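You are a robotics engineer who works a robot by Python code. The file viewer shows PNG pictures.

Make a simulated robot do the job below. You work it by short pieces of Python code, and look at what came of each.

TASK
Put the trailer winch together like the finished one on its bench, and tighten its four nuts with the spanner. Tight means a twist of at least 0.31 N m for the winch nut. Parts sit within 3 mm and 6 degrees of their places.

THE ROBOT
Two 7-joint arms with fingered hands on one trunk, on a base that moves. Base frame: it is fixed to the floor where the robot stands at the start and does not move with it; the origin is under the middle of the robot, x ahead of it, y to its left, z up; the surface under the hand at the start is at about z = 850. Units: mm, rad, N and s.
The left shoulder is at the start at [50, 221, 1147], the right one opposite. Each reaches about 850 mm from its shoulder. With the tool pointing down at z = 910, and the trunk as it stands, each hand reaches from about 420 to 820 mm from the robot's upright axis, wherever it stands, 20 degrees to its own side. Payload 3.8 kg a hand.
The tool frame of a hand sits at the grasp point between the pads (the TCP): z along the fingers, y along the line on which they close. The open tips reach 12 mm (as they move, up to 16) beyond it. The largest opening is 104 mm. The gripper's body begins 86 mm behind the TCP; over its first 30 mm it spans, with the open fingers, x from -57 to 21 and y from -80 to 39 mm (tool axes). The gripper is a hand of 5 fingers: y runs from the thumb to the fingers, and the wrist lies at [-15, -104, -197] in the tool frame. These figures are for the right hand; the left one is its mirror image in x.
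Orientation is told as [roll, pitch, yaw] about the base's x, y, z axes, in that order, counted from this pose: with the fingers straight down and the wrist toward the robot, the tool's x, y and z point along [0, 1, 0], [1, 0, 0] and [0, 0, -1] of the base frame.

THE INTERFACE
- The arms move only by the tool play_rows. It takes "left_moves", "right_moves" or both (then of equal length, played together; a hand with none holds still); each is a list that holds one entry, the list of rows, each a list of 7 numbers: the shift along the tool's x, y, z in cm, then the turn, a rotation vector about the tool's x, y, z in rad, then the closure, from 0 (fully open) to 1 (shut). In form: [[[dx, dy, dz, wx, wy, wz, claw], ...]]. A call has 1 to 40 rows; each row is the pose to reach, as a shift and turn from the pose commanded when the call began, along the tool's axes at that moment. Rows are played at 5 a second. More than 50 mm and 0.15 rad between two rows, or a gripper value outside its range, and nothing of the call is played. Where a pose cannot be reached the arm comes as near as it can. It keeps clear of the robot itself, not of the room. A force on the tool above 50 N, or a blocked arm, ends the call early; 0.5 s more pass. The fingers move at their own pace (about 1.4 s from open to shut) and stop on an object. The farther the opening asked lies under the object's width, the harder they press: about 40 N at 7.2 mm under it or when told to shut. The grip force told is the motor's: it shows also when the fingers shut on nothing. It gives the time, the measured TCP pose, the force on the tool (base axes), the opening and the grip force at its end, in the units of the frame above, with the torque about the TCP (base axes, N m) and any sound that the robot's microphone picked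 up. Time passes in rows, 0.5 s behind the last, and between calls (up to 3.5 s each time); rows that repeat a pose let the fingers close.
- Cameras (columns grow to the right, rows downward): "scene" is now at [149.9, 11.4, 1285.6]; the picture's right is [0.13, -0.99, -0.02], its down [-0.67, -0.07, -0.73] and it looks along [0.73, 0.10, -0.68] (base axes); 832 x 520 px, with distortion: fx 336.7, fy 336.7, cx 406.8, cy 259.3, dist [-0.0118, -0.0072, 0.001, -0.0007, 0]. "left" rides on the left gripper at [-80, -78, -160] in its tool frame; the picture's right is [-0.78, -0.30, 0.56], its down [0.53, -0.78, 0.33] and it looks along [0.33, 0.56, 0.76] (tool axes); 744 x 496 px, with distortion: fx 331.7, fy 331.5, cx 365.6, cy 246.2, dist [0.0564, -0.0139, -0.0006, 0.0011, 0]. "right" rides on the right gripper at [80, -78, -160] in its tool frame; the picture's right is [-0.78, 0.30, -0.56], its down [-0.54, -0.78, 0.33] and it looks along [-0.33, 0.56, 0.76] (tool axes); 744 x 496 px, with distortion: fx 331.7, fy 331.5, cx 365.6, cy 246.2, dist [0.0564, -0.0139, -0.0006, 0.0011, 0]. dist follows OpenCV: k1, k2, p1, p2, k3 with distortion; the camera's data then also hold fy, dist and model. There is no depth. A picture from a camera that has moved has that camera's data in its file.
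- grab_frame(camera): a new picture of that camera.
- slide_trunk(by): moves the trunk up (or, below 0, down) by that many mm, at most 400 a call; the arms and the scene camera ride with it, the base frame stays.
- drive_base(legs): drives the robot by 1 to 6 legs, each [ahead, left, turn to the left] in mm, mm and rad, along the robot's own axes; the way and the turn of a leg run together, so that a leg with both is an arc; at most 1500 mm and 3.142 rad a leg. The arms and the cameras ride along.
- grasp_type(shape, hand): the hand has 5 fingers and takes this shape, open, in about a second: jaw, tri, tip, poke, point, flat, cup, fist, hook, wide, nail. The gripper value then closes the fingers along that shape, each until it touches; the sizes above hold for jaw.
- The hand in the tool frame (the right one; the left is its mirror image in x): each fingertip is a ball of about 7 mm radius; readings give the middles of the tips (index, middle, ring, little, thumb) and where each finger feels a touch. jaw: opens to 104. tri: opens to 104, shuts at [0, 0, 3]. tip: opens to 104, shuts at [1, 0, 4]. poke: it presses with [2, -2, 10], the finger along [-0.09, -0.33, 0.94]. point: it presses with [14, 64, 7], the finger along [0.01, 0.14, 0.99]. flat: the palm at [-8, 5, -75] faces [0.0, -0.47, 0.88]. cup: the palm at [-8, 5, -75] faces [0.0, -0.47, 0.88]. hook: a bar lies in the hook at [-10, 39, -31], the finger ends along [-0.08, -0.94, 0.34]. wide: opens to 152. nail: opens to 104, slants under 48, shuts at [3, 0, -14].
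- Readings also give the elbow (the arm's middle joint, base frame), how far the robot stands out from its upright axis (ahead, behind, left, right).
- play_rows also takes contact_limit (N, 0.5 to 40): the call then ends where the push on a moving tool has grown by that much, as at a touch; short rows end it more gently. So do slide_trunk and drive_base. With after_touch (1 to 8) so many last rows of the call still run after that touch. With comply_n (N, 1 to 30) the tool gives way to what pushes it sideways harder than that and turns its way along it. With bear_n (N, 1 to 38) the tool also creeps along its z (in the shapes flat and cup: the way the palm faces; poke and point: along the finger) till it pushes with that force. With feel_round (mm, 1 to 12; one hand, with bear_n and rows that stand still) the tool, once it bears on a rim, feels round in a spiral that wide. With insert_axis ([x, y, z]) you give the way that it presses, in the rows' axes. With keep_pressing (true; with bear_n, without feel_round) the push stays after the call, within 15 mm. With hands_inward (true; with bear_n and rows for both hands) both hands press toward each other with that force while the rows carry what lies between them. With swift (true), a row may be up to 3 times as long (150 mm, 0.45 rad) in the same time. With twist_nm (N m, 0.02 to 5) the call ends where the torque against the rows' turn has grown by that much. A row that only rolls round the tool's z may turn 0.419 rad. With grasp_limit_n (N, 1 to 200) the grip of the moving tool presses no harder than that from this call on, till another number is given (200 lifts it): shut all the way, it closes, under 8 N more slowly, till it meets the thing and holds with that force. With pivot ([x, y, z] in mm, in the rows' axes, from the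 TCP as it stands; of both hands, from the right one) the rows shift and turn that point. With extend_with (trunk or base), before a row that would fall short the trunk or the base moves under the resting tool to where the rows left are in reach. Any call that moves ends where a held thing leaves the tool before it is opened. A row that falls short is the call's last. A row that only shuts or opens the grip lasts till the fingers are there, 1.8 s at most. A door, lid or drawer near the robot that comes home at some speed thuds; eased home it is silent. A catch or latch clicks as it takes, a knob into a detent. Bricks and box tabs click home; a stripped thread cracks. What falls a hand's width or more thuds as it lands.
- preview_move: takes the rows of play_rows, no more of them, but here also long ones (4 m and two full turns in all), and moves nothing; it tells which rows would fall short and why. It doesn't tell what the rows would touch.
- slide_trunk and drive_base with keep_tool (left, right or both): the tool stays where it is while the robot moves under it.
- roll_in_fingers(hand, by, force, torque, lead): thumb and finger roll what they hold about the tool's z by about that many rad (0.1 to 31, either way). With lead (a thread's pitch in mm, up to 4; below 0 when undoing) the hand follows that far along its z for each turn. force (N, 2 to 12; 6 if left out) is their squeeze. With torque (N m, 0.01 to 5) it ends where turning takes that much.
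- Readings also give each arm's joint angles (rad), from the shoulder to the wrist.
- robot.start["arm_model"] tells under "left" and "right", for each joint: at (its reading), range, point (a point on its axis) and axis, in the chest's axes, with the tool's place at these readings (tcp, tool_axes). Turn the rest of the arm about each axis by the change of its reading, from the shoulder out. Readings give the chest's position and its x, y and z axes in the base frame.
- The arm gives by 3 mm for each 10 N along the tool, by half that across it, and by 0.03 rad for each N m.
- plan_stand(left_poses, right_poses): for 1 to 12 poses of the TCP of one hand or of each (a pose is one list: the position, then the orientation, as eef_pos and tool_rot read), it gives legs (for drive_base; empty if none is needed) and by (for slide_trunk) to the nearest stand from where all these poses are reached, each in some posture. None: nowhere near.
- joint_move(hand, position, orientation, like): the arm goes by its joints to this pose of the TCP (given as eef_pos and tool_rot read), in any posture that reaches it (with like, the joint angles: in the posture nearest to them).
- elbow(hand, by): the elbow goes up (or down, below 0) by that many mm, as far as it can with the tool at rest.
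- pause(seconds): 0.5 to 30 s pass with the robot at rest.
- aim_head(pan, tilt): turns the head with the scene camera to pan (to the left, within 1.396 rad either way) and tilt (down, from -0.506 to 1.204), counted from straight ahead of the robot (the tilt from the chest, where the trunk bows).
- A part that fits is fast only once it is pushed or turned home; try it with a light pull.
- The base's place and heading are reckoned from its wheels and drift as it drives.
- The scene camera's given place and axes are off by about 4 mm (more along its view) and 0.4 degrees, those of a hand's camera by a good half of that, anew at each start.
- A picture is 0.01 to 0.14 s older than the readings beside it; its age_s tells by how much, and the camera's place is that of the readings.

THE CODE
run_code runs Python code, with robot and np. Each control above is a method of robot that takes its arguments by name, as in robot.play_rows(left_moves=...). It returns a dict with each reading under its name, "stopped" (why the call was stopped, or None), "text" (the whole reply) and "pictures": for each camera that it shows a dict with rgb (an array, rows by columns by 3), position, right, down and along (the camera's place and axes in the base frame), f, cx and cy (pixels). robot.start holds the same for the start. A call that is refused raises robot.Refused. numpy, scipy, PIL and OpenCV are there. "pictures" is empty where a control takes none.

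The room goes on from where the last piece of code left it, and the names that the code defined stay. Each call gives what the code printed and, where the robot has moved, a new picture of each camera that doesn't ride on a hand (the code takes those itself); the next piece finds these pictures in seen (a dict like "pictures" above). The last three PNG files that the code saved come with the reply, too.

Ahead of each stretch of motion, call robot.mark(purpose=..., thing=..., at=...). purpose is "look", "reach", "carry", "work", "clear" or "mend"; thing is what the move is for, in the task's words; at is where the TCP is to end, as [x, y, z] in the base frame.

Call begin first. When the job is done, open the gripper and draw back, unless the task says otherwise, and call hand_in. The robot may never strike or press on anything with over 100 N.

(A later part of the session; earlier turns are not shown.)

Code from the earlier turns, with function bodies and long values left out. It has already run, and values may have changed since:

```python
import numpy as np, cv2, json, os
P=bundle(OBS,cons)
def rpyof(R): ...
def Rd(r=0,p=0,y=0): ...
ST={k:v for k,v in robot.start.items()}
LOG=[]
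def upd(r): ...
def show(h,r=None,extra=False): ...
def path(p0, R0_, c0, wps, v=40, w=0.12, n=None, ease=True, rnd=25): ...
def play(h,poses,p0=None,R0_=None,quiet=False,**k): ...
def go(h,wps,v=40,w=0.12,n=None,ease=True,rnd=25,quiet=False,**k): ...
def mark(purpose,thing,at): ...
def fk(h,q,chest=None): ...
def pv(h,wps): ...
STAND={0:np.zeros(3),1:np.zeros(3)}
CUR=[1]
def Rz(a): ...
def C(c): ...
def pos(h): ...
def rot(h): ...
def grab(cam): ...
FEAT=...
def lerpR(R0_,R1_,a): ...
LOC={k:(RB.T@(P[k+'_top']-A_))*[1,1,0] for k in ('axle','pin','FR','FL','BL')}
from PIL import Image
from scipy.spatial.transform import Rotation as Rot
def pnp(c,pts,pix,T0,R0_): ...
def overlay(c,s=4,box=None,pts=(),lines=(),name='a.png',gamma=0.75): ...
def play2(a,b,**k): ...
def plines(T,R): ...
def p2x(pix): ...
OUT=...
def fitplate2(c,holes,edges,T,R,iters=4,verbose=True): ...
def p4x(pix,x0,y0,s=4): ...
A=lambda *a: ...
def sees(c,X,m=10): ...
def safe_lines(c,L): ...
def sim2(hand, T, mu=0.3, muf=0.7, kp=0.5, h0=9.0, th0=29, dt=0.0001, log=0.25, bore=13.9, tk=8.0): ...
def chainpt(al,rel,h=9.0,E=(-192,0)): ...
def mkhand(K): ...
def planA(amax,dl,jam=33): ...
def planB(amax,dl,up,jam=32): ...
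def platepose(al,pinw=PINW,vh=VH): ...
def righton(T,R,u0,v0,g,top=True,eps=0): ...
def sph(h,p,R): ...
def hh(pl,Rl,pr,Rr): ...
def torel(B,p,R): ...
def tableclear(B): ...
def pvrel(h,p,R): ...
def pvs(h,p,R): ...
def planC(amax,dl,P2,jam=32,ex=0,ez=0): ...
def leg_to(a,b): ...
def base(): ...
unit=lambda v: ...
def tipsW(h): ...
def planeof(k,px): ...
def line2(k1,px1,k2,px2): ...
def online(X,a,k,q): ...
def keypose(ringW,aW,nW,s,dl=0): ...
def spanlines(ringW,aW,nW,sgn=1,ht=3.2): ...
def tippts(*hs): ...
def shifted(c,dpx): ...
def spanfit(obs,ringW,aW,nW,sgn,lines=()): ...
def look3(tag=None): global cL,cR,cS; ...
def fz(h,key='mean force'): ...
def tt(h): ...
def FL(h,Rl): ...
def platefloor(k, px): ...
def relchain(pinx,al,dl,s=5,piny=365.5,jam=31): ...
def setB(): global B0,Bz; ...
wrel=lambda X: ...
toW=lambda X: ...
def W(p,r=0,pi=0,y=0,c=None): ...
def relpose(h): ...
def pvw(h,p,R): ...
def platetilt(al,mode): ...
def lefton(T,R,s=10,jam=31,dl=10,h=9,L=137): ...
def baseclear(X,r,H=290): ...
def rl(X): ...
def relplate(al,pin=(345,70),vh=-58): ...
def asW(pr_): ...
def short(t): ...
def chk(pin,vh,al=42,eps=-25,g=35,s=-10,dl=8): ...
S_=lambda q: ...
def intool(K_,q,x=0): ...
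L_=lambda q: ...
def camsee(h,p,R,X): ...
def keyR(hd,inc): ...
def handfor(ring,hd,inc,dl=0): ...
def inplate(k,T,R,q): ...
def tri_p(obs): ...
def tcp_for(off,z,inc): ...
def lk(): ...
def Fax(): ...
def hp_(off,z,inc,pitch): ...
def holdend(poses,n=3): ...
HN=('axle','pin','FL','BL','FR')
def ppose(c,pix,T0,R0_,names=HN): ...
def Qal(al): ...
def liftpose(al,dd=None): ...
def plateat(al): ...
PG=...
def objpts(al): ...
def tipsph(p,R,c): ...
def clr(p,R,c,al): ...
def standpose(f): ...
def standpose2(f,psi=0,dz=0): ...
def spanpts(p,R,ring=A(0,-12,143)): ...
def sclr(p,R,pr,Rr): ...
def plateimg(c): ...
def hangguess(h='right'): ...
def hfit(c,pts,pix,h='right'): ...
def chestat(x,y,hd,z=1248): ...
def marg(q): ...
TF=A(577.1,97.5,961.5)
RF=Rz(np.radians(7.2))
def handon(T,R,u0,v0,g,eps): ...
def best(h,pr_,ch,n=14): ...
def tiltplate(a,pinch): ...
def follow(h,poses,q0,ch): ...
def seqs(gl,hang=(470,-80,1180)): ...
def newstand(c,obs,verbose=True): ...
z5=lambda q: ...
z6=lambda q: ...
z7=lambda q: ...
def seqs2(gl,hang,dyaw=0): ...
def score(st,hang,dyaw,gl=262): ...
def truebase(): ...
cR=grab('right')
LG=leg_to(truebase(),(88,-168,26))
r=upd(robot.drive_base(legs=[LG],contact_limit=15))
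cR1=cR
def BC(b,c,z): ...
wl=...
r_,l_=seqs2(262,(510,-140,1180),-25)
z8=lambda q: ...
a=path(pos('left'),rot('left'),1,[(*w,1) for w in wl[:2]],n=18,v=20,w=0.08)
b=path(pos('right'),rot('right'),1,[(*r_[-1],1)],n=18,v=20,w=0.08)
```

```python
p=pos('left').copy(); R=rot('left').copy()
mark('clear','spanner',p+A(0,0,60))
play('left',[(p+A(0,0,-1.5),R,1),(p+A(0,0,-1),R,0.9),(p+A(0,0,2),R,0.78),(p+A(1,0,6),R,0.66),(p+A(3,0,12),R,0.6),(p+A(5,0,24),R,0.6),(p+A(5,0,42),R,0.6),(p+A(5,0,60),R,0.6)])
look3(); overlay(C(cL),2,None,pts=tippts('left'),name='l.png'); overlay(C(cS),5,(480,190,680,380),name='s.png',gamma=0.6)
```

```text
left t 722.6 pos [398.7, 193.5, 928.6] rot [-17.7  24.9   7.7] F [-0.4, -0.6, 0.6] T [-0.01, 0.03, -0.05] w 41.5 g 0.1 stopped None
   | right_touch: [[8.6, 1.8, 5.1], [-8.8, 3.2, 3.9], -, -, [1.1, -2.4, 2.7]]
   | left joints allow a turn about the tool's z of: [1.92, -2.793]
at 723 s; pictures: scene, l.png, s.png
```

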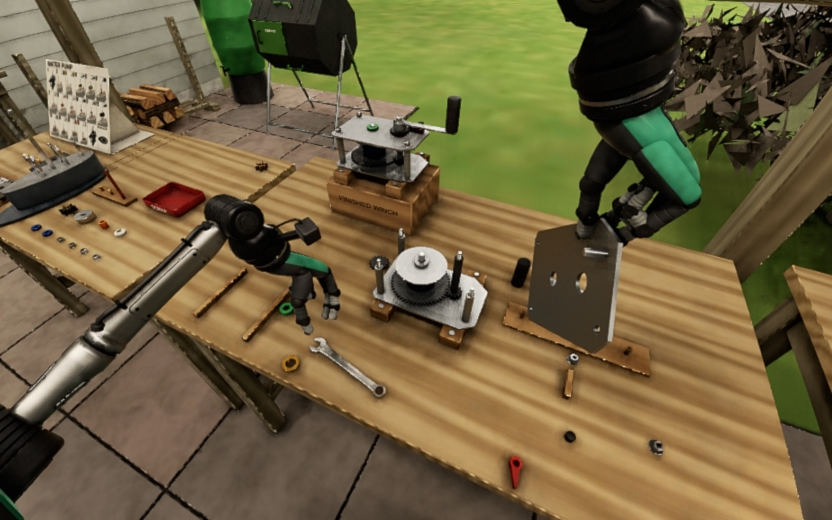

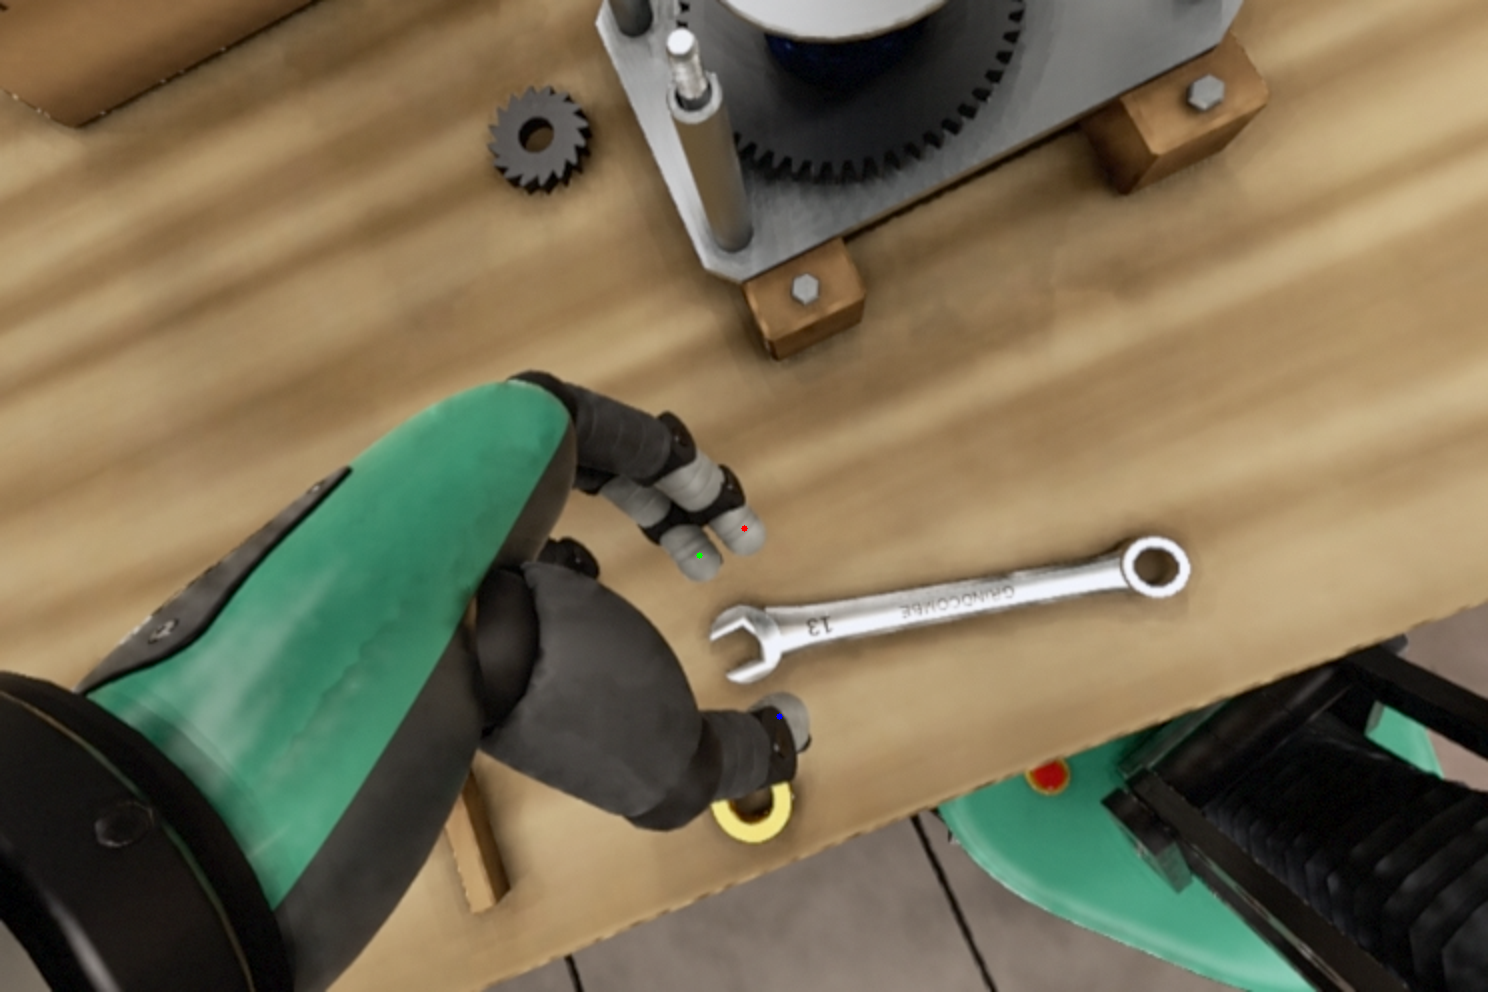

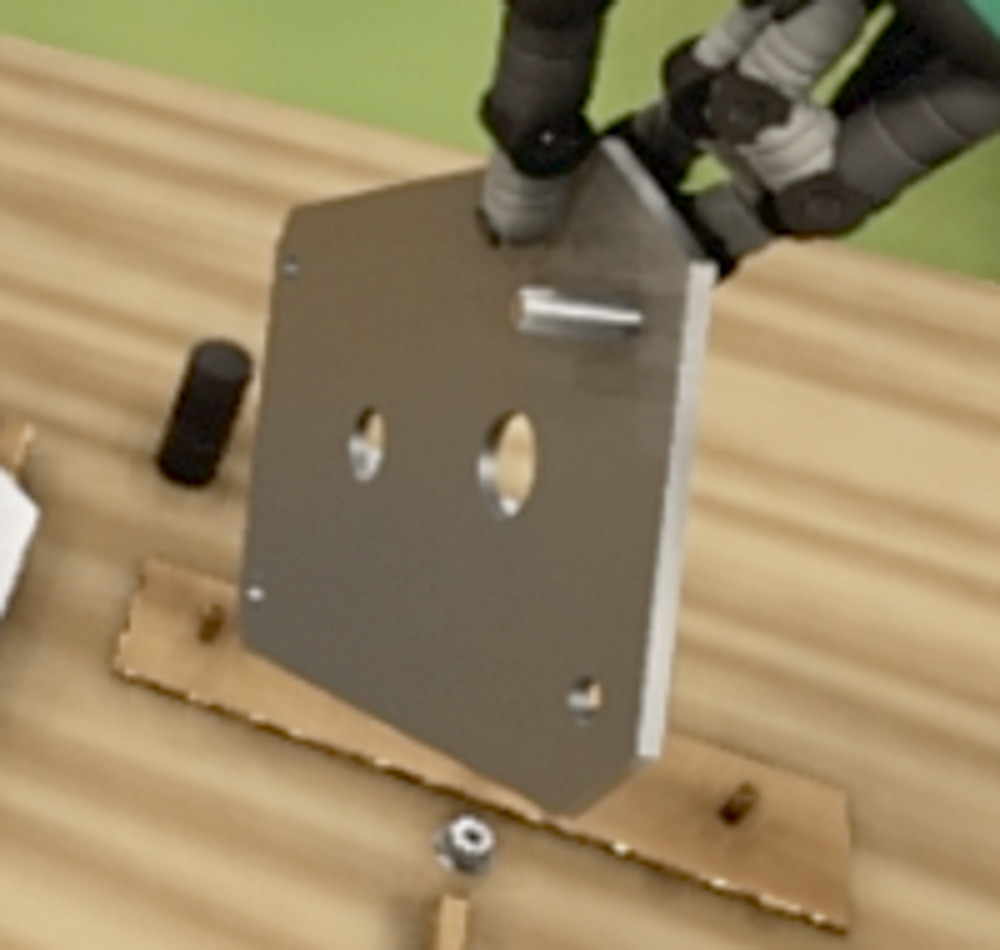

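```python
ptsS=[LOC['BL'],LOC['FL'],LOC['axle'],LOC['pin'],LOC['FR'],OUT[2],OUT[3],OUT[4],OUT[0],OUT[1]]
Ts,Rs=hfit(cS,ptsS,p4x([(291,266),(255,596),(367,444),(508,464),(584,697),(693,262),(640,757),(566,815),(292,212),(602,143)],480,190,5))
print(Ts.round(1))
overlay(C(cR),4,(120,220,460,410),lines=plines(Ts,Rs),pts=tippts('right'),name='r.png',gamma=0.6)
```

```text
res 1.27 pinch in plate [ 51.9 -77.2  -3.1] down in plate [-0.71  0.7  -0.07] hand y in plate [-0.12  0.03 -0.99]
[ 522.2 -125.3 1087.7]
at 723 s; pictures: r.png
```

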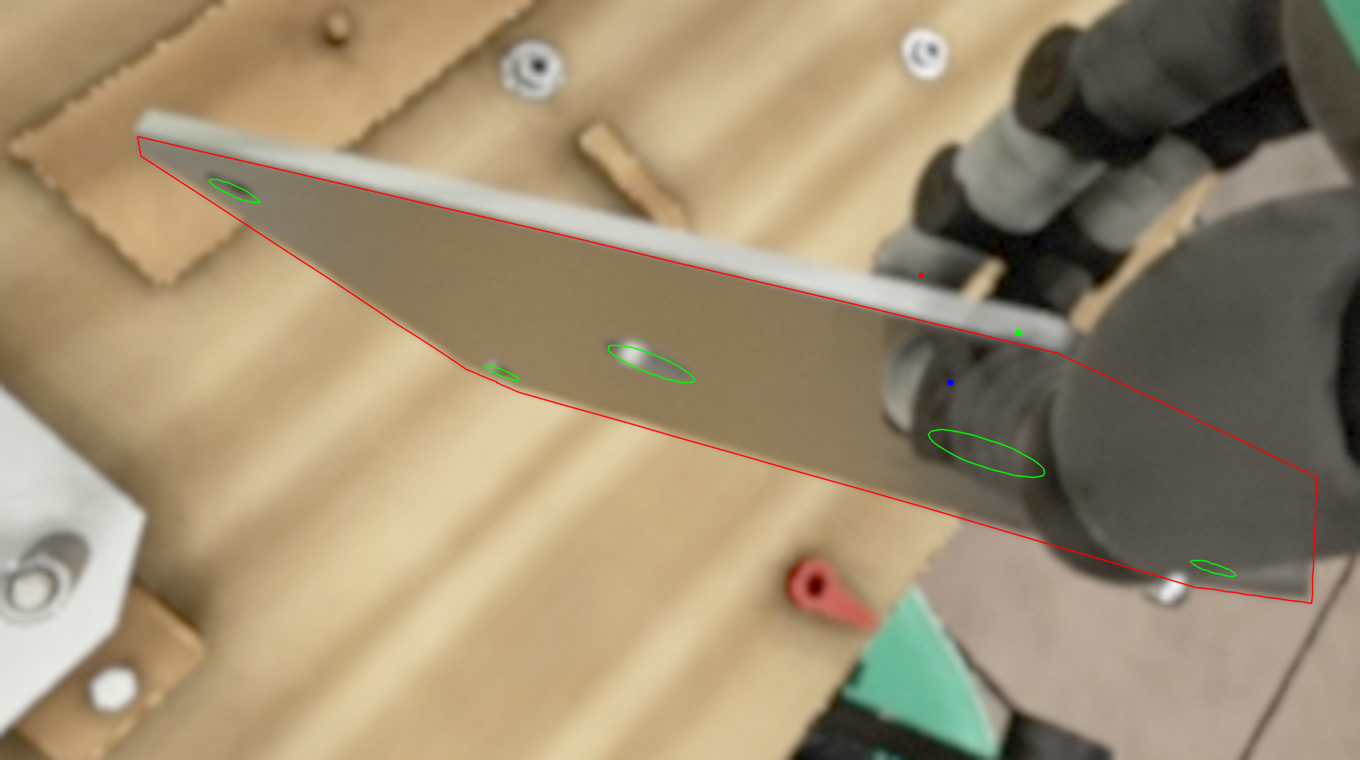

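```python
Tr,Rr=hfit(cR,[LOC['BL'],LOC['FL'],LOC['axle'],OUT[0],OUT[1],OUT[3],OUT[4]],p4x([(228,185),(497,367),(648,361),(137,133),(1062,352),(1308,595),(1190,583)],120,220))
print(((tipsW('right')-Tr)@Rr).round(1)[[0,1,4]],((tipsW('right')-Ts)@Rs).round(1)[[0,1,4]])
gl=handon(Ts,Rs,-49,28,265,-25); gpre=(gl[0]-45*(Rs@A(0.99,-0.1,0)),gl[1])
print(gl[0].round(1),np.degrees(rpyof(gl[1])).round(1),gl[1].round(2))
print(sph('left',*gpre)[0][14:].round(), sph('left',*gl)[0][14:].round())
print(ST['left_joint angles'],pos('left'))
print(short(pv('left',[gpre,gl])))
ch=(np.array(ST['chest position']),np.array(ST['chest axes']).T)
def toraw(pr_): s=STAND[CUR[0]]; Z=Rz(-s[2]); return Z@(pr_[0]-A(s[0],s[1],0)),Z@pr_[1]
for m,q in best('left',toraw(gl),ch,12): print(round(m,2),q.round(2),fk('left',q)[2][3].round())
```

```text
res 0.76 pinch in plate [ 52.4 -77.   -2.5] down in plate [-0.71  0.7  -0.07] hand y in plate [-0.13  0.03 -0.99]
[[ 57.2 -69.   -9.3]
 [ 44.4 -82.4  -8.4]
 [ 53.9 -77.6   4.3]] [[ 56.8 -69.1  -9.8]
 [ 43.8 -82.5  -9. ]
 [ 53.3 -77.7   3.8]]
[ 506.1 -130.2 1031.3] [136.   22.6 -79.9] [[-0.66  0.16  0.73]
 [-0.39 -0.91 -0.15]
 [ 0.64 -0.38  0.66]]
[[ 423.  -89.  966.]
 [ 393. -119.  947.]
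 [ 359.  -76.  934.]
 [ 309.  -23.  915.]
 [ 403.  -15.  869.]
 [ 371.  -21.  888.]] [[ 449.  -78. 1001.]
 [ 419. -108.  981.]
 [ 385.  -65.  969.]
 [ 335.  -12.  950.]
 [ 429.   -4.  904.]
 [ 398.  -10.  922.]]
[0.436, 0.705, -0.436, 1.805, 1.025, -1.564, 0.36] [385.65 185.38 928.6 ]
every row is in reach
0.8 [ 0.44  0.43 -1.23  1.67  0.33  0.46 -2.2 ] [  90.  183. 1023.]
0.75 [ 0.26  0.35 -1.02  1.67 -0.18  0.45 -1.82] [  63.  147. 1001.]
0.75 [ 0.47  0.44 -1.27  1.67  0.41  0.47 -2.25] [  94.  187. 1027.]
0.74 [ 0.81  0.47 -1.66  1.67 -2.13 -0.65  0.5 ] [ 147.  223. 1075.]
0.64 [ 0.11  0.24 -0.83  1.67 -0.63  0.51 -1.49] [ 42. 106. 987.]
0.6 [ 0.06  0.19 -0.76  1.67 -0.77  0.55 -1.4 ] [ 37.  89. 984.]
0.59 [ 0.71  0.47 -1.54  1.67 -2.27 -0.58  0.58] [ 131.  215. 1060.]
0.31 [-0.14 -0.09 -0.47  1.67  1.85 -0.82  1.99] [ 23.  -3. 983.]
0.29 [-0.15 -0.11 -0.45  1.67 -1.32  0.84 -1.14] [ 23.  -9. 984.]
0.29 [-0.15 -0.12 -0.45  1.67  1.82 -0.85  2.  ] [ 23. -10. 985.]
at 723 s; pictures: scene
```

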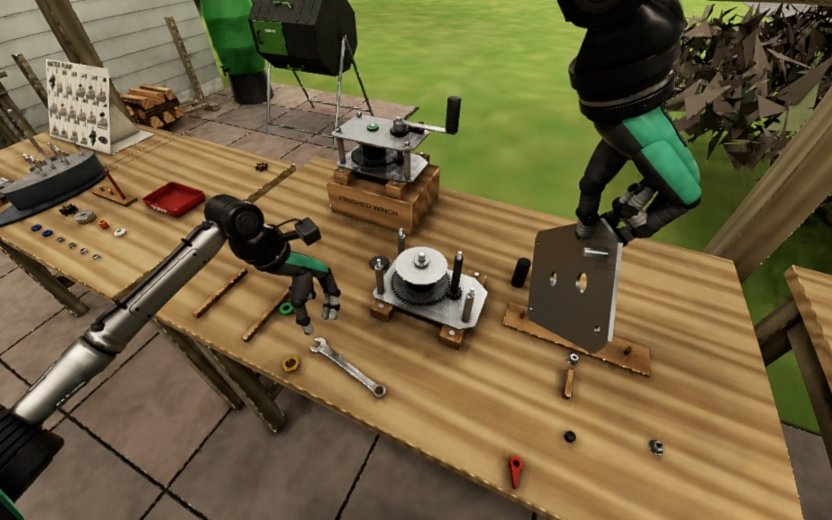

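```python
DZ=A(0,0,35)
Th,Rh=Ts+DZ,Rs
GRr=A(52,-77,-2); GLl=(-49,28,265)
gl=handon(Th,Rh,*GLl,-25); nH=Rh[:,2]; sideH=unit(np.cross(nH,A(0,0,1))); sideH*=np.sign(sideH@(-Rh[:,0]))
gpre=(gl[0]+sideH*42-A(0,0,14),gl[1])
via=(A(430,20,1040),lerpR(rot('left'),gl[1],0.55))
ps=path(pos('left'),rot('left'),0.6,[(*via,0.6),(*gpre,0.6),(*gl,0.7)],v=25,w=0.125)
OBST=np.r_[[np.linspace(A(*P[k][:2],885),P[k],10) for k in('FR_top','FL_top','BL_top','pin_top','axle_top')]].reshape(-1,3)
def rep(h,p,R,c,T_=None,R_=None):
    a,ra=sph(h,p,R); a,ra=a[4:12].tolist()+a[13:].tolist(),np.r_[ra[4:12],ra[13:]]; a=np.array(a)
    d=lambda X:round((np.linalg.norm(a[:,None]-X[None],axis=2)-ra[:,None]).min())
    return (round((a[:,2]-ra).min()-850),d(OBST))+((d(T_+PG@R_.T),) if T_ is not None else ())
print(len(ps),[rep('left',*x,Th,Rh) for x in ps])
# whole sequence
lineP=unit(A(GLl[0],GLl[1],0)-A(GRr[0],GRr[1],0))
pm=TF+RF@GRr; hang=Th+Rh@GRr
Rlev=Rz(np.radians(-25))@RF
def plate_seq():
    out=[]
    for f,z,xy in ((0,hang[2],0),(0.22,1195,0),(0.45,1160,0),(0.72,1105,0),(1,1055,0.1)):
        R=lerpR(Rh,Rlev,f); p=A(*(hang[:2]*(1-xy)+pm[:2]*xy),z); out.append((p-R@GRr,R,f))
    R=lerpR(Rlev,RF,0.6); p=A(*(hang[:2]*0.4+pm[:2]*0.6),1050); out.append((p-R@GRr,R,1))
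    out.append((TF+A(0,0,65),RF,1)); out.append((TF,RF,1)); return out
PS=plate_seq()
print(np.degrees(Rot.from_matrix(Rlev@Rh.T).as_rotvec()).round())
Hr0=Rh.T@rot('right'); Hr1=np.eye(3)@handon(A(0,0,0),np.eye(3),52,-77,42,-25)[1]
def rightat(T,R,f): Rh_=R@lerpR(Hr0,Hr1,f); return T+R@GRr-3*Rh_[:,2],Rh_
rs=[rightat(*x) for x in PS]; ls=[handon(x[0],x[1],*GLl,-25) for x in PS]
print([rep('left',*x,1) for x in ls],[rep('right',*x,1) for x in rs],[round(hh(*x,*y)) for x,y in zip(ls,rs)])
print(short(pv('left',[via,gpre]+ls))); print(short(pv('right',rs)))
```

```text
28 [(68, 81, 288), (70, 75, 286), (73, 69, 284), (76, 63, 284), (80, 59, 275), (83, 55, 263), (87, 53, 251), (91, 53, 238), (95, 55, 225), (100, 60, 213), (106, 65, 199), (110, 67, 186), (114, 72, 173), (117, 78, 158), (118, 74, 143), (114, 56, 127), (110, 42, 112), (106, 37, 97), (102, 44, 83), (93, 61, 71), (85, 83, 60), (75, 109, 51), (65, 120, 47), (57, 124, 47), (52, 129, 44), (58, 113, 33), (63, 102, 22), (65, 97, 18)]
[77. 39.  0.]
[(65, 97), (112, 113), (147, 103), (151, 118), (171, 132), (166, 101), (141, 43), (76, 33)] [(371, 280), (343, 269), (299, 235), (232, 188), (171, 139), (166, 85), (141, 69), (76, 52)] [116, 117, 118, 117, 115, 115, 115, 115]
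every row is in reach
every row is in reach
at 723 s; pictures: scene
```

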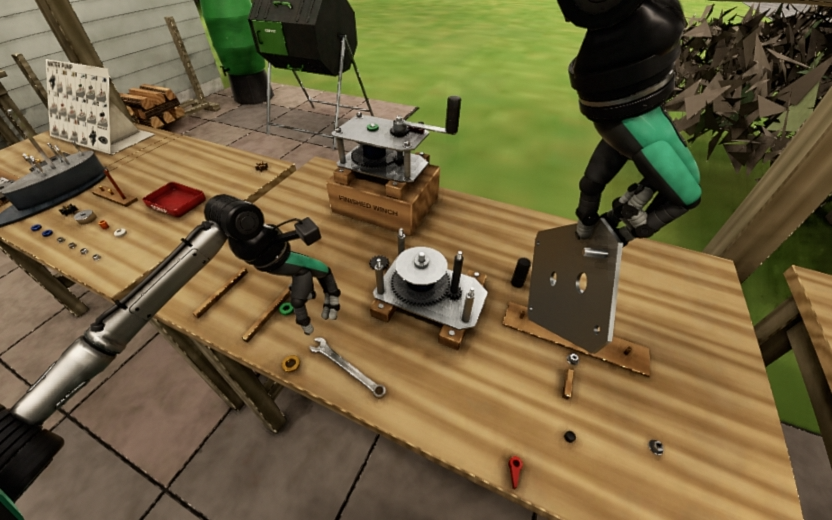

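```python
def tipclr(h,p,R,c,T_,R_):
    o=52*(1-c)+7; Q=np.array([[8,o,3,8],[-10,o,4,8],[0,-o,3,8],[8,o+8,-15,9],[-10,o+8,-15,9],[0,-o-8,-12,10]],float)
    if h=='left': Q[:,0]*=-1
    a=p+Q[:,:3]@R.T; X=T_+PG@R_.T; return round((np.linalg.norm(a[:,None]-X[None],axis=2)-Q[:,3:]).min()-2)
cl=[tipclr('left',*x,Th,Rh) for x in ps]; print(cl)
a=path(pos('left'),rot('left'),0.6,[(*via,0.6),(*gpre,0.6)],v=25,w=0.125)
b=path(pos('right'),rot('right'),1,[(pos('right')+DZ,None,1)],n=12); b=holdend(b,len(a)-12)
if min(cl[:-3])>8:
    mark('mend','top plate',gl[0]); play2(a,b)
    look3(); overlay(C(cL),2,None,lines=safe_lines(cL,plines(Th,Rh)),pts=tippts('left'),name='l.png'); overlay(C(cS),4,(420,150,700,420),lines=plines(Th,Rh),pts=tippts('left','right'),name='s.png',gamma=0.6)
    print(ST['left_joint angles'],ST['right_joint angles'])
```

```text
[319, 309, 296, 282, 268, 254, 240, 225, 211, 197, 183, 169, 155, 141, 126, 110, 95, 80, 66, 52, 39, 29, 23, 24, 19, 12, 11, 11]
left t 728.9 pos [487.8, -140.4, 1053.1] rot [136.4  22.3 -78.9] F [-1.5, 0.3, 0.0] T [0.01, -0.02, -0.01] w 41.7 g 0.0 stopped None
   | right_touch: [[8.7, 2.6, 4.1], [-8.9, 3.1, 3.6], -, -, [0.0, -1.9, 1.4]]
   | left joints allow a turn about the tool's z of: [1.222, -1.571]
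   | right joints allow a turn about the tool's z of: [0.698, -5.411]
right t 728.9 pos [526.0, -132.7, 1216.5] rot [ -0.2  10.  -65.8] F [0.3, 0.1, -8.9] T [-0.06, -0.01, -0.04] w 0.0 g 16.5 stopped None
   | right_touch: [[8.7, 2.6, 4.1], [-8.9, 3.1, 3.6], -, -, [0.0, -1.9, 1.4]]
   | left joints allow a turn about the tool's z of: [1.222, -1.571]
   | right joints allow a turn about the tool's z of: [0.698, -5.411]
[-0.122, 0.148, -0.689, 1.843, 2.082, -0.569, 1.904] [2.499, 0.588, -2.115, 1.901, 2.046, -1.824, 2.646]
at 729 s; pictures: scene, l.png, s.png
```

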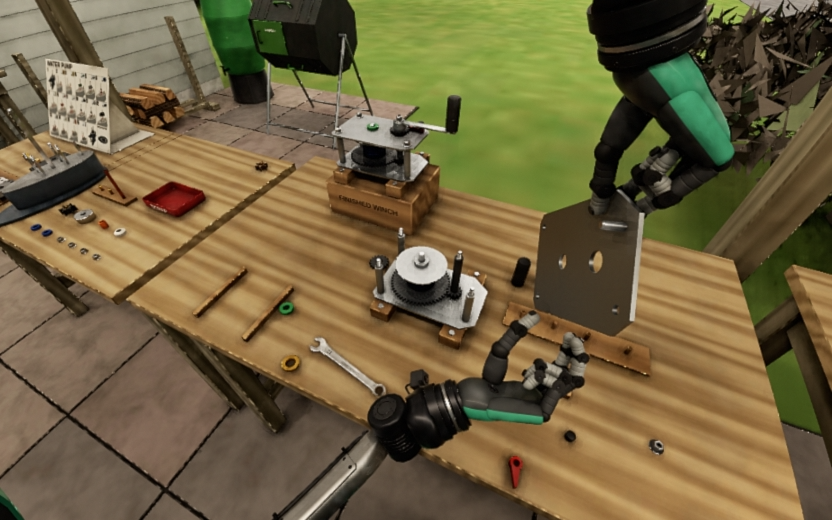

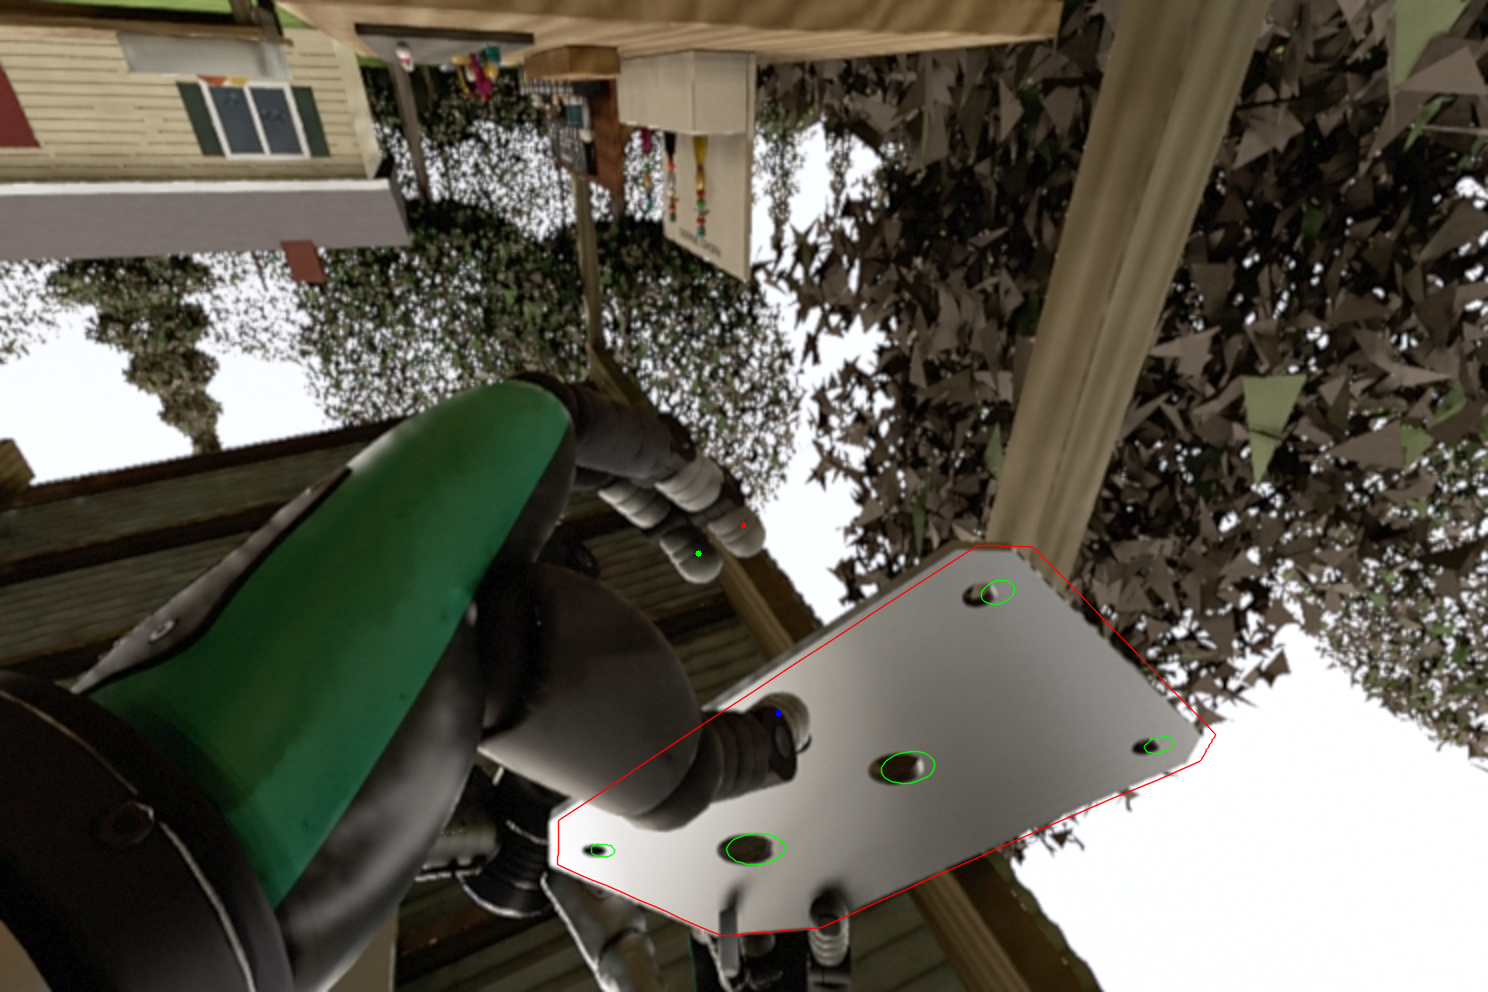

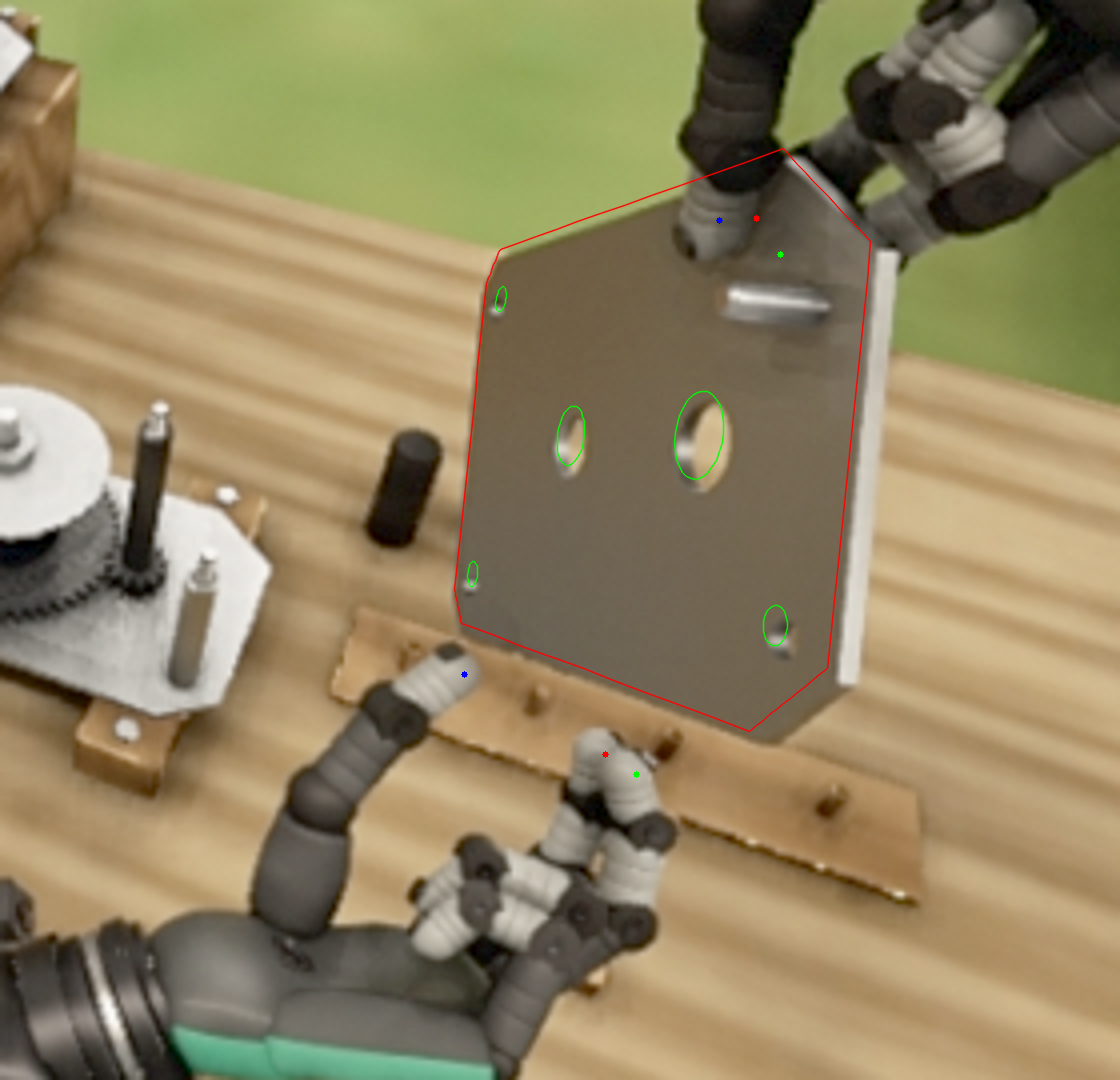

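```python
Tl,Rl=pnp(C(cL),[LOC[n] for n in HN],p2x([(897,769),(747,850),(981,595),(1148,747),(595,850)]),Th,Rh)[:2]
Tl,Rl=fitplate2(C(cL),list(HN),[],Tl,Rl)
print((Tl-Th).round(1),np.degrees(Rot.from_matrix(Rl@Rh.T).as_rotvec()).round(1))
Ts2,Rs2=hfit(cS,ptsS,p4x([(498,308),(469,584),(571,446),(703,445),(781,638),(878,252),(838,684),(763,744),(502,258),(787,158)],420,150,4))
print(((tipsW('right')-Ts2)@Rs2).round(1)[[0,1,4]])
GLl=(-48,27,265)
gl=handon(Tl,Rl,*GLl,-25); gl=(gl[0]-gl[1]@A(-0.7,-1.5,0),gl[1]); print(gl[0],short(pv('left',[gl])))
go('left',[(*gl,0.72)],v=12)
print(((tipsW('left')-Tl)@Rl).round(1)[[0,1,4]],ST['left_touch'])
cL=grab('left'); overlay(C(cL),3,(280,220,640,480),lines=safe_lines(cL,plines(Tl,Rl)),pts=tippts('left'),name='l.png')
```

```text
plate [ 518.69 -127.83 1124.31] [-84.56 -44.38  23.91] rms 0.31 [('axle', 48), ('pin', 48), ('FL', 48), ('BL', 48), ('FR', 48)] []
[-3.5 -2.5  1.6] [-0.2  0.5  0.5]
res 1.07 pinch in plate [ 52.9 -76.9  -2.1] down in plate [-0.7   0.71 -0.07] hand y in plate [-0.13  0.02 -0.99]
[[ 57.9 -69.   -8.9]
 [ 46.8 -82.2  -7.8]
 [ 54.4 -77.4   4.7]]
[ 501.98 -134.76 1069.29] every row is in reach
left t 730.5 pos [519.8, -124.4, 1069.0] rot [135.   22.6 -78.8] F [-0.1, 0.3, 0.4] T [0.0, -0.02, -0.03] w 30.6 g 0.1 stopped None
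   | right_touch: [[9.0, 1.3, 4.9], [-9.3, 2.9, 4.5], -, -, [0.8, -1.5, 3.0]]
   | left joints allow a turn about the tool's z of: [2.793, -1.571]
[[-57.   36.7 -23.3]
 [-57.2  18.4 -23.3]
 [-39.2  26.1  17.7]] [[-6.6, 2.4, 2.8], [10.0, 5.7, 3.5], None, None, [0.3, -2.1, 4.0]]
at 731 s; pictures: scene, l.png
```

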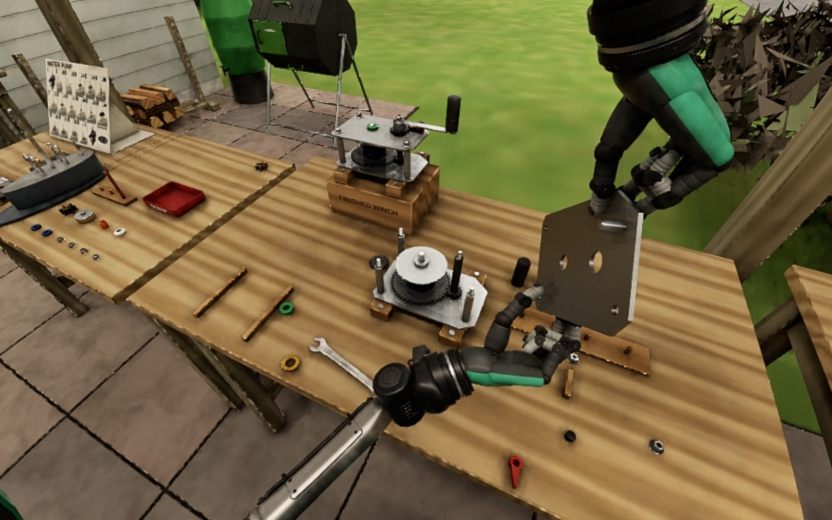

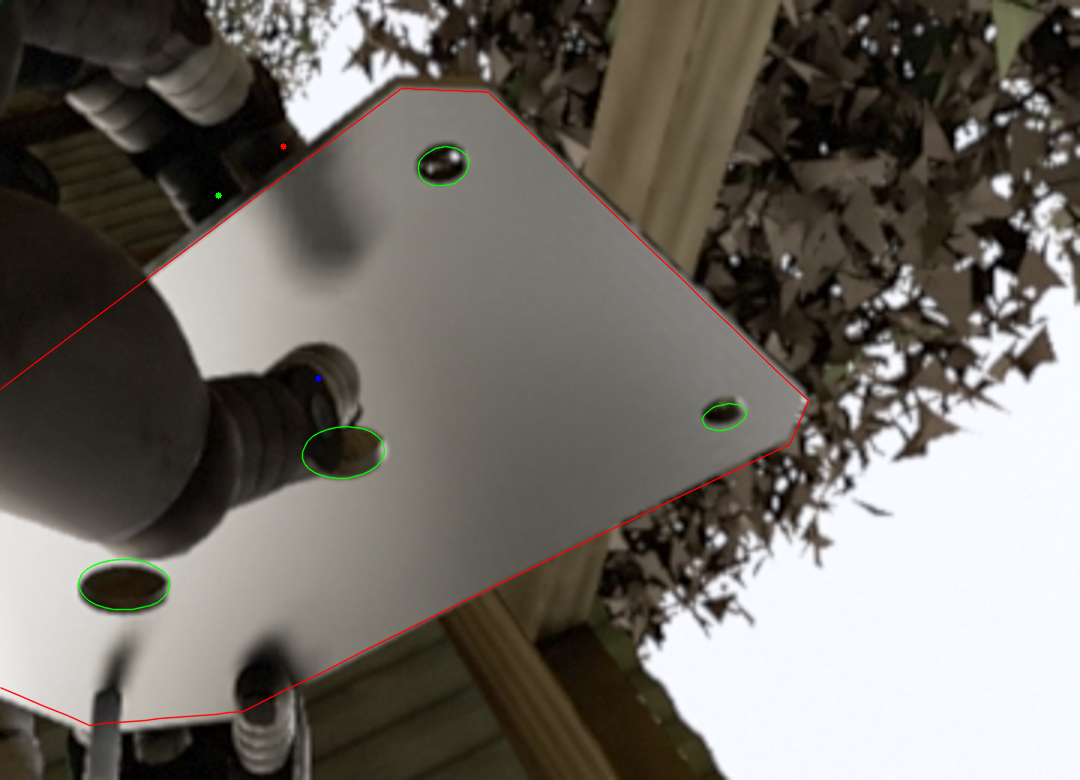

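```python
p=pos('left').copy(); R=rot('left').copy()
play('left',[(p,R,0.85),(p,R,1),(p,R,1),(p,R,1)],grasp_limit_n=14)
look3()
Tl,Rl=fitplate2(C(cL),list(HN),[],Tl,Rl)
print(((tipsW('left')-Tl)@Rl).round(1)[[0,1,4]])
overlay(C(cL),3,(280,220,640,480),lines=safe_lines(cL,plines(Tl,Rl)),pts=tippts('left'),name='l.png')
```

```text
left t 733.2 pos [519.7, -124.2, 1069.1] rot [135.   22.4 -78.8] F [0.2, -0.2, 0.0] T [-0.09, -0.04, 0.01] w 0.0 g 14.2 stopped None
   | left_mean force: [0.0, 0.19, -0.06]
   | left_touch: [[-9.0, 2.6, 1.9], [8.9, 2.3, 1.4], -, -, [0.2, -2.3, 4.9]]
   | right_mean force: [0.14, -0.14, -7.98]
   | right_touch: [[8.9, 2.1, 5.2], [-8.4, 2.3, 4.0], -, -, [1.2, -1.8, 2.1]]
   | left joints allow a turn about the tool's z of: [2.793, -1.571]
plate [ 520.39 -128.86 1125.16] [-86.1  -44.58  21.23] rms 0.4 [('axle', 48), ('pin', 42), ('FL', 48), ('BL', 13)] []
[[-49.9  35.6  -7.8]
 [-52.7  17.8  -6.5]
 [-46.6  26.9   5.8]]
at 733 s; pictures: scene, l.png
```

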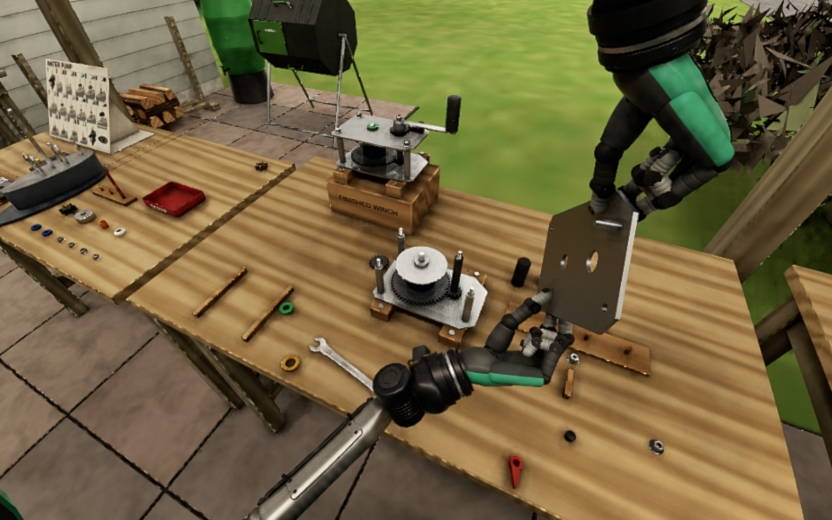

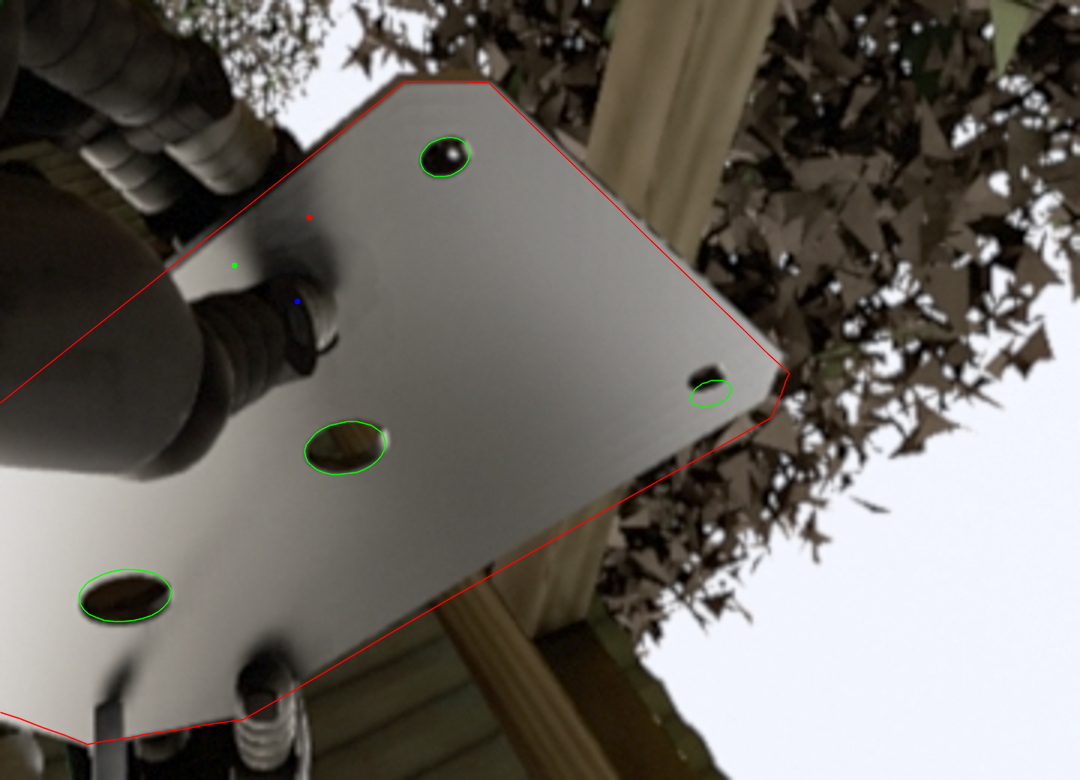

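```python
Tl,Rl,res=pnp(C(cL),[LOC[n] for n in HN[:4]]+[OUT[6],OUT[5],OUT[7]],p4x([(346,446),(125,597),(445,157),(707,378),(490,82),(404,82),(783,354)],280,220,3),Tl,Rl); print(res.round(1))
Tl,Rl=fitplate2(C(cL),list(HN[:4]),[],Tl,Rl)
print(((tipsW('left')-Tl)@Rl).round(1)[[0,1,4]],((tipsW('right')-Tl)@Rl).round(1)[[0,1,4]])
def pinchW(h): return pos(h)+rot(h)@A(0,0,3)
GL_=(pinchW('left')-Tl)@Rl; GR_=(pinchW('right')-Tl)@Rl; HL0=Rl.T@rot('left'); HR0=Rl.T@rot('right'); print(GL_.round(1),GR_.round(1),HL0.round(2),HR0.round(2))
I3=np.eye(3); O3=A(0,0,0)
HL1=handon(O3,I3,0,0,265,-13)[1]; gr=np.degrees(np.arctan2(-HR0[0,2],HR0[1,2])); HR1=handon(O3,I3,0,0,gr,-13)[1]; print(gr)
def both(T,R,f=1,sq=0):
    d=unit(GL_-GR_); Ra=R@lerpR(HL0,HL1,f); Rb=R@lerpR(HR0,HR1,f)
    return (T+R@GL_-3*Ra[:,2],Ra),(T+R@(GR_+d*sq)-3*Rb[:,2],Rb)
hang=pinchW('right'); pm=TF+RF@GR_
PS=[]
for f,z,xy in ((0.22,1195,0),(0.45,1160,0),(0.72,1105,0.03),(1,1055,0.1)):
    R=lerpR(Rl,Rlev,f); p=A(*(hang[:2]*(1-xy)+pm[:2]*xy),z); PS.append((p-R@GR_,R,f))
R=lerpR(Rlev,RF,0.6); p=A(*(hang[:2]*0.4+pm[:2]*0.6),1050); PS+=[(p-R@GR_,R,1),(TF+A(0,0,65),RF,1),(TF,RF,1)]
BS=[both(*x) for x in PS]
print([rep('left',*x[0],1) for x in BS],[rep('right',*x[1],1) for x in BS])
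print(short(pv('left',[x[0] for x in BS]))); print(short(pv('right',[x[1] for x in BS])))
```

```text
[-0.3 -0.2  0.1  0.1 -0.   0.1 -0.1 -0.3 -0.2 -0.3  0.3  0.3  0.2  0.3]
plate [ 520.01 -128.32 1123.97] [-84.57 -43.99  17.75] rms 0.3 [('axle', 48), ('pin', 48), ('FL', 48), ('BL', 48)] []
[[-48.3  35.3 -10. ]
 [-51.3  17.5  -9.1]
 [-45.7  26.4   3.6]] [[ 56.4 -68.   -9.4]
 [ 45.2 -80.4  -9.2]
 [ 51.1 -75.8   3.9]]
[-48.8  26.2  -3.5] [ 50.9 -75.6  -2.7] [[-0.08 -0.35  0.93]
 [-0.99  0.1  -0.04]
 [-0.08 -0.93 -0.36]] [[ 0.71 -0.05 -0.7 ]
 [ 0.7   0.1   0.71]
 [ 0.03 -0.99  0.11]]
44.5403100016327
[(109, 117), (144, 103), (148, 109), (163, 124), (158, 98), (132, 36), (67, 32)] [(341, 269), (294, 233), (226, 180), (164, 132), (159, 75), (132, 63), (67, 59)]
every row is in reach
right : row 6, 7 (row 6: the arm is stretched; short by 6.0 mm and 0.017 rad; the last pose is in reach with the trunk moved by -150.0 mm)
at 733 s; pictures: scene
```

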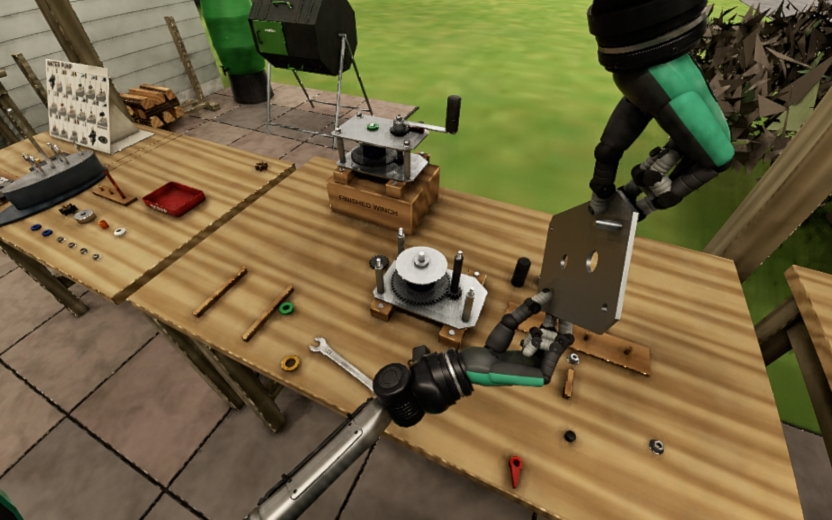

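```python
for r in LOG[:3]: print(r['chest position'],r['chest axes'][0],r['robot x, y, heading'])
def chest2(z):
    tb=truebase(); f=(1271-z)/119; Z=Rz(np.radians(tb[2])); return A(tb[0],tb[1],0)+Z@A(-17+29*f,0,z),Z@Rot.from_euler('y',0.037+0.10*f).as_matrix()
for eps in (-13,-19):
  HR1=handon(O3,I3,0,0,42,eps)[1]; BS=[both(*x) for x in PS]
  for z in (1271,1230,1190):
    ch=chest2(z)
    print(eps,z,[(float(e),float(m),j) for e,m,j in follow('left',[x[0] for x in BS],np.array(ST['left_joint angles']),ch)[0]][3:],[(float(e),float(m),j) for e,m,j in follow('right',[x[1] for x in BS],np.array(ST['right_joint angles']),ch)[0]][3:])
```

```text
[10.6, 0.3, 1152.4] [0.9901, 0.0, -0.1406] [-1.9, -1.5, 0.0]
[10.6, 0.2, 1152.4] [0.9901, 0.0, -0.1406] [-1.9, -1.5, 0.0]
[10.6, 0.3, 1152.4] [0.9901, 0.0, -0.1407] [-1.9, -1.5, 0.0]
-13 1271 [(0.0, 0.14, 4), (0.0, 0.19, 7), (0.0, 0.14, 7), (0.0, 0.17, 7)] [(0.0, 0.34, 3), (0.0, 0.38, 5), (0.0, 0.3, 5), (6.6, 0.16, 4)]
-13 1230 [(0.0, 0.08, 4), (0.0, 0.16, 6), (0.0, 0.12, 7), (0.0, 0.15, 7)] [(0.0, 0.3, 3), (0.0, 0.36, 5), (0.0, 0.3, 5), (0.0, 0.3, 5)]
-13 1190 [(6.1, 0.0, 7), (0.0, 0.01, 6), (0.0, 0.11, 2), (0.0, 0.13, 7)] [(0.0, 0.31, 3), (0.0, 0.34, 5), (0.0, 0.34, 5), (0.0, 0.35, 5)]
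-19 1271 [(0.0, 0.14, 4), (0.0, 0.19, 7), (0.0, 0.14, 7), (0.0, 0.17, 7)] [(0.0, 0.33, 3), (0.0, 0.47, 5), (0.0, 0.38, 5), (0.0, 0.33, 4)]
-19 1230 [(0.0, 0.08, 4), (0.0, 0.16, 6), (0.0, 0.12, 7), (0.0, 0.15, 7)] [(0.0, 0.3, 3), (0.0, 0.44, 5), (0.0, 0.38, 5), (0.0, 0.39, 5)]
-19 1190 [(6.1, 0.0, 7), (0.0, 0.01, 6), (0.0, 0.11, 2), (0.0, 0.13, 7)] [(0.0, 0.33, 3), (0.0, 0.42, 5), (0.0, 0.47, 5), (0.0, 0.49, 5)]
at 733 s; pictures: none, as the robot has not moved
```

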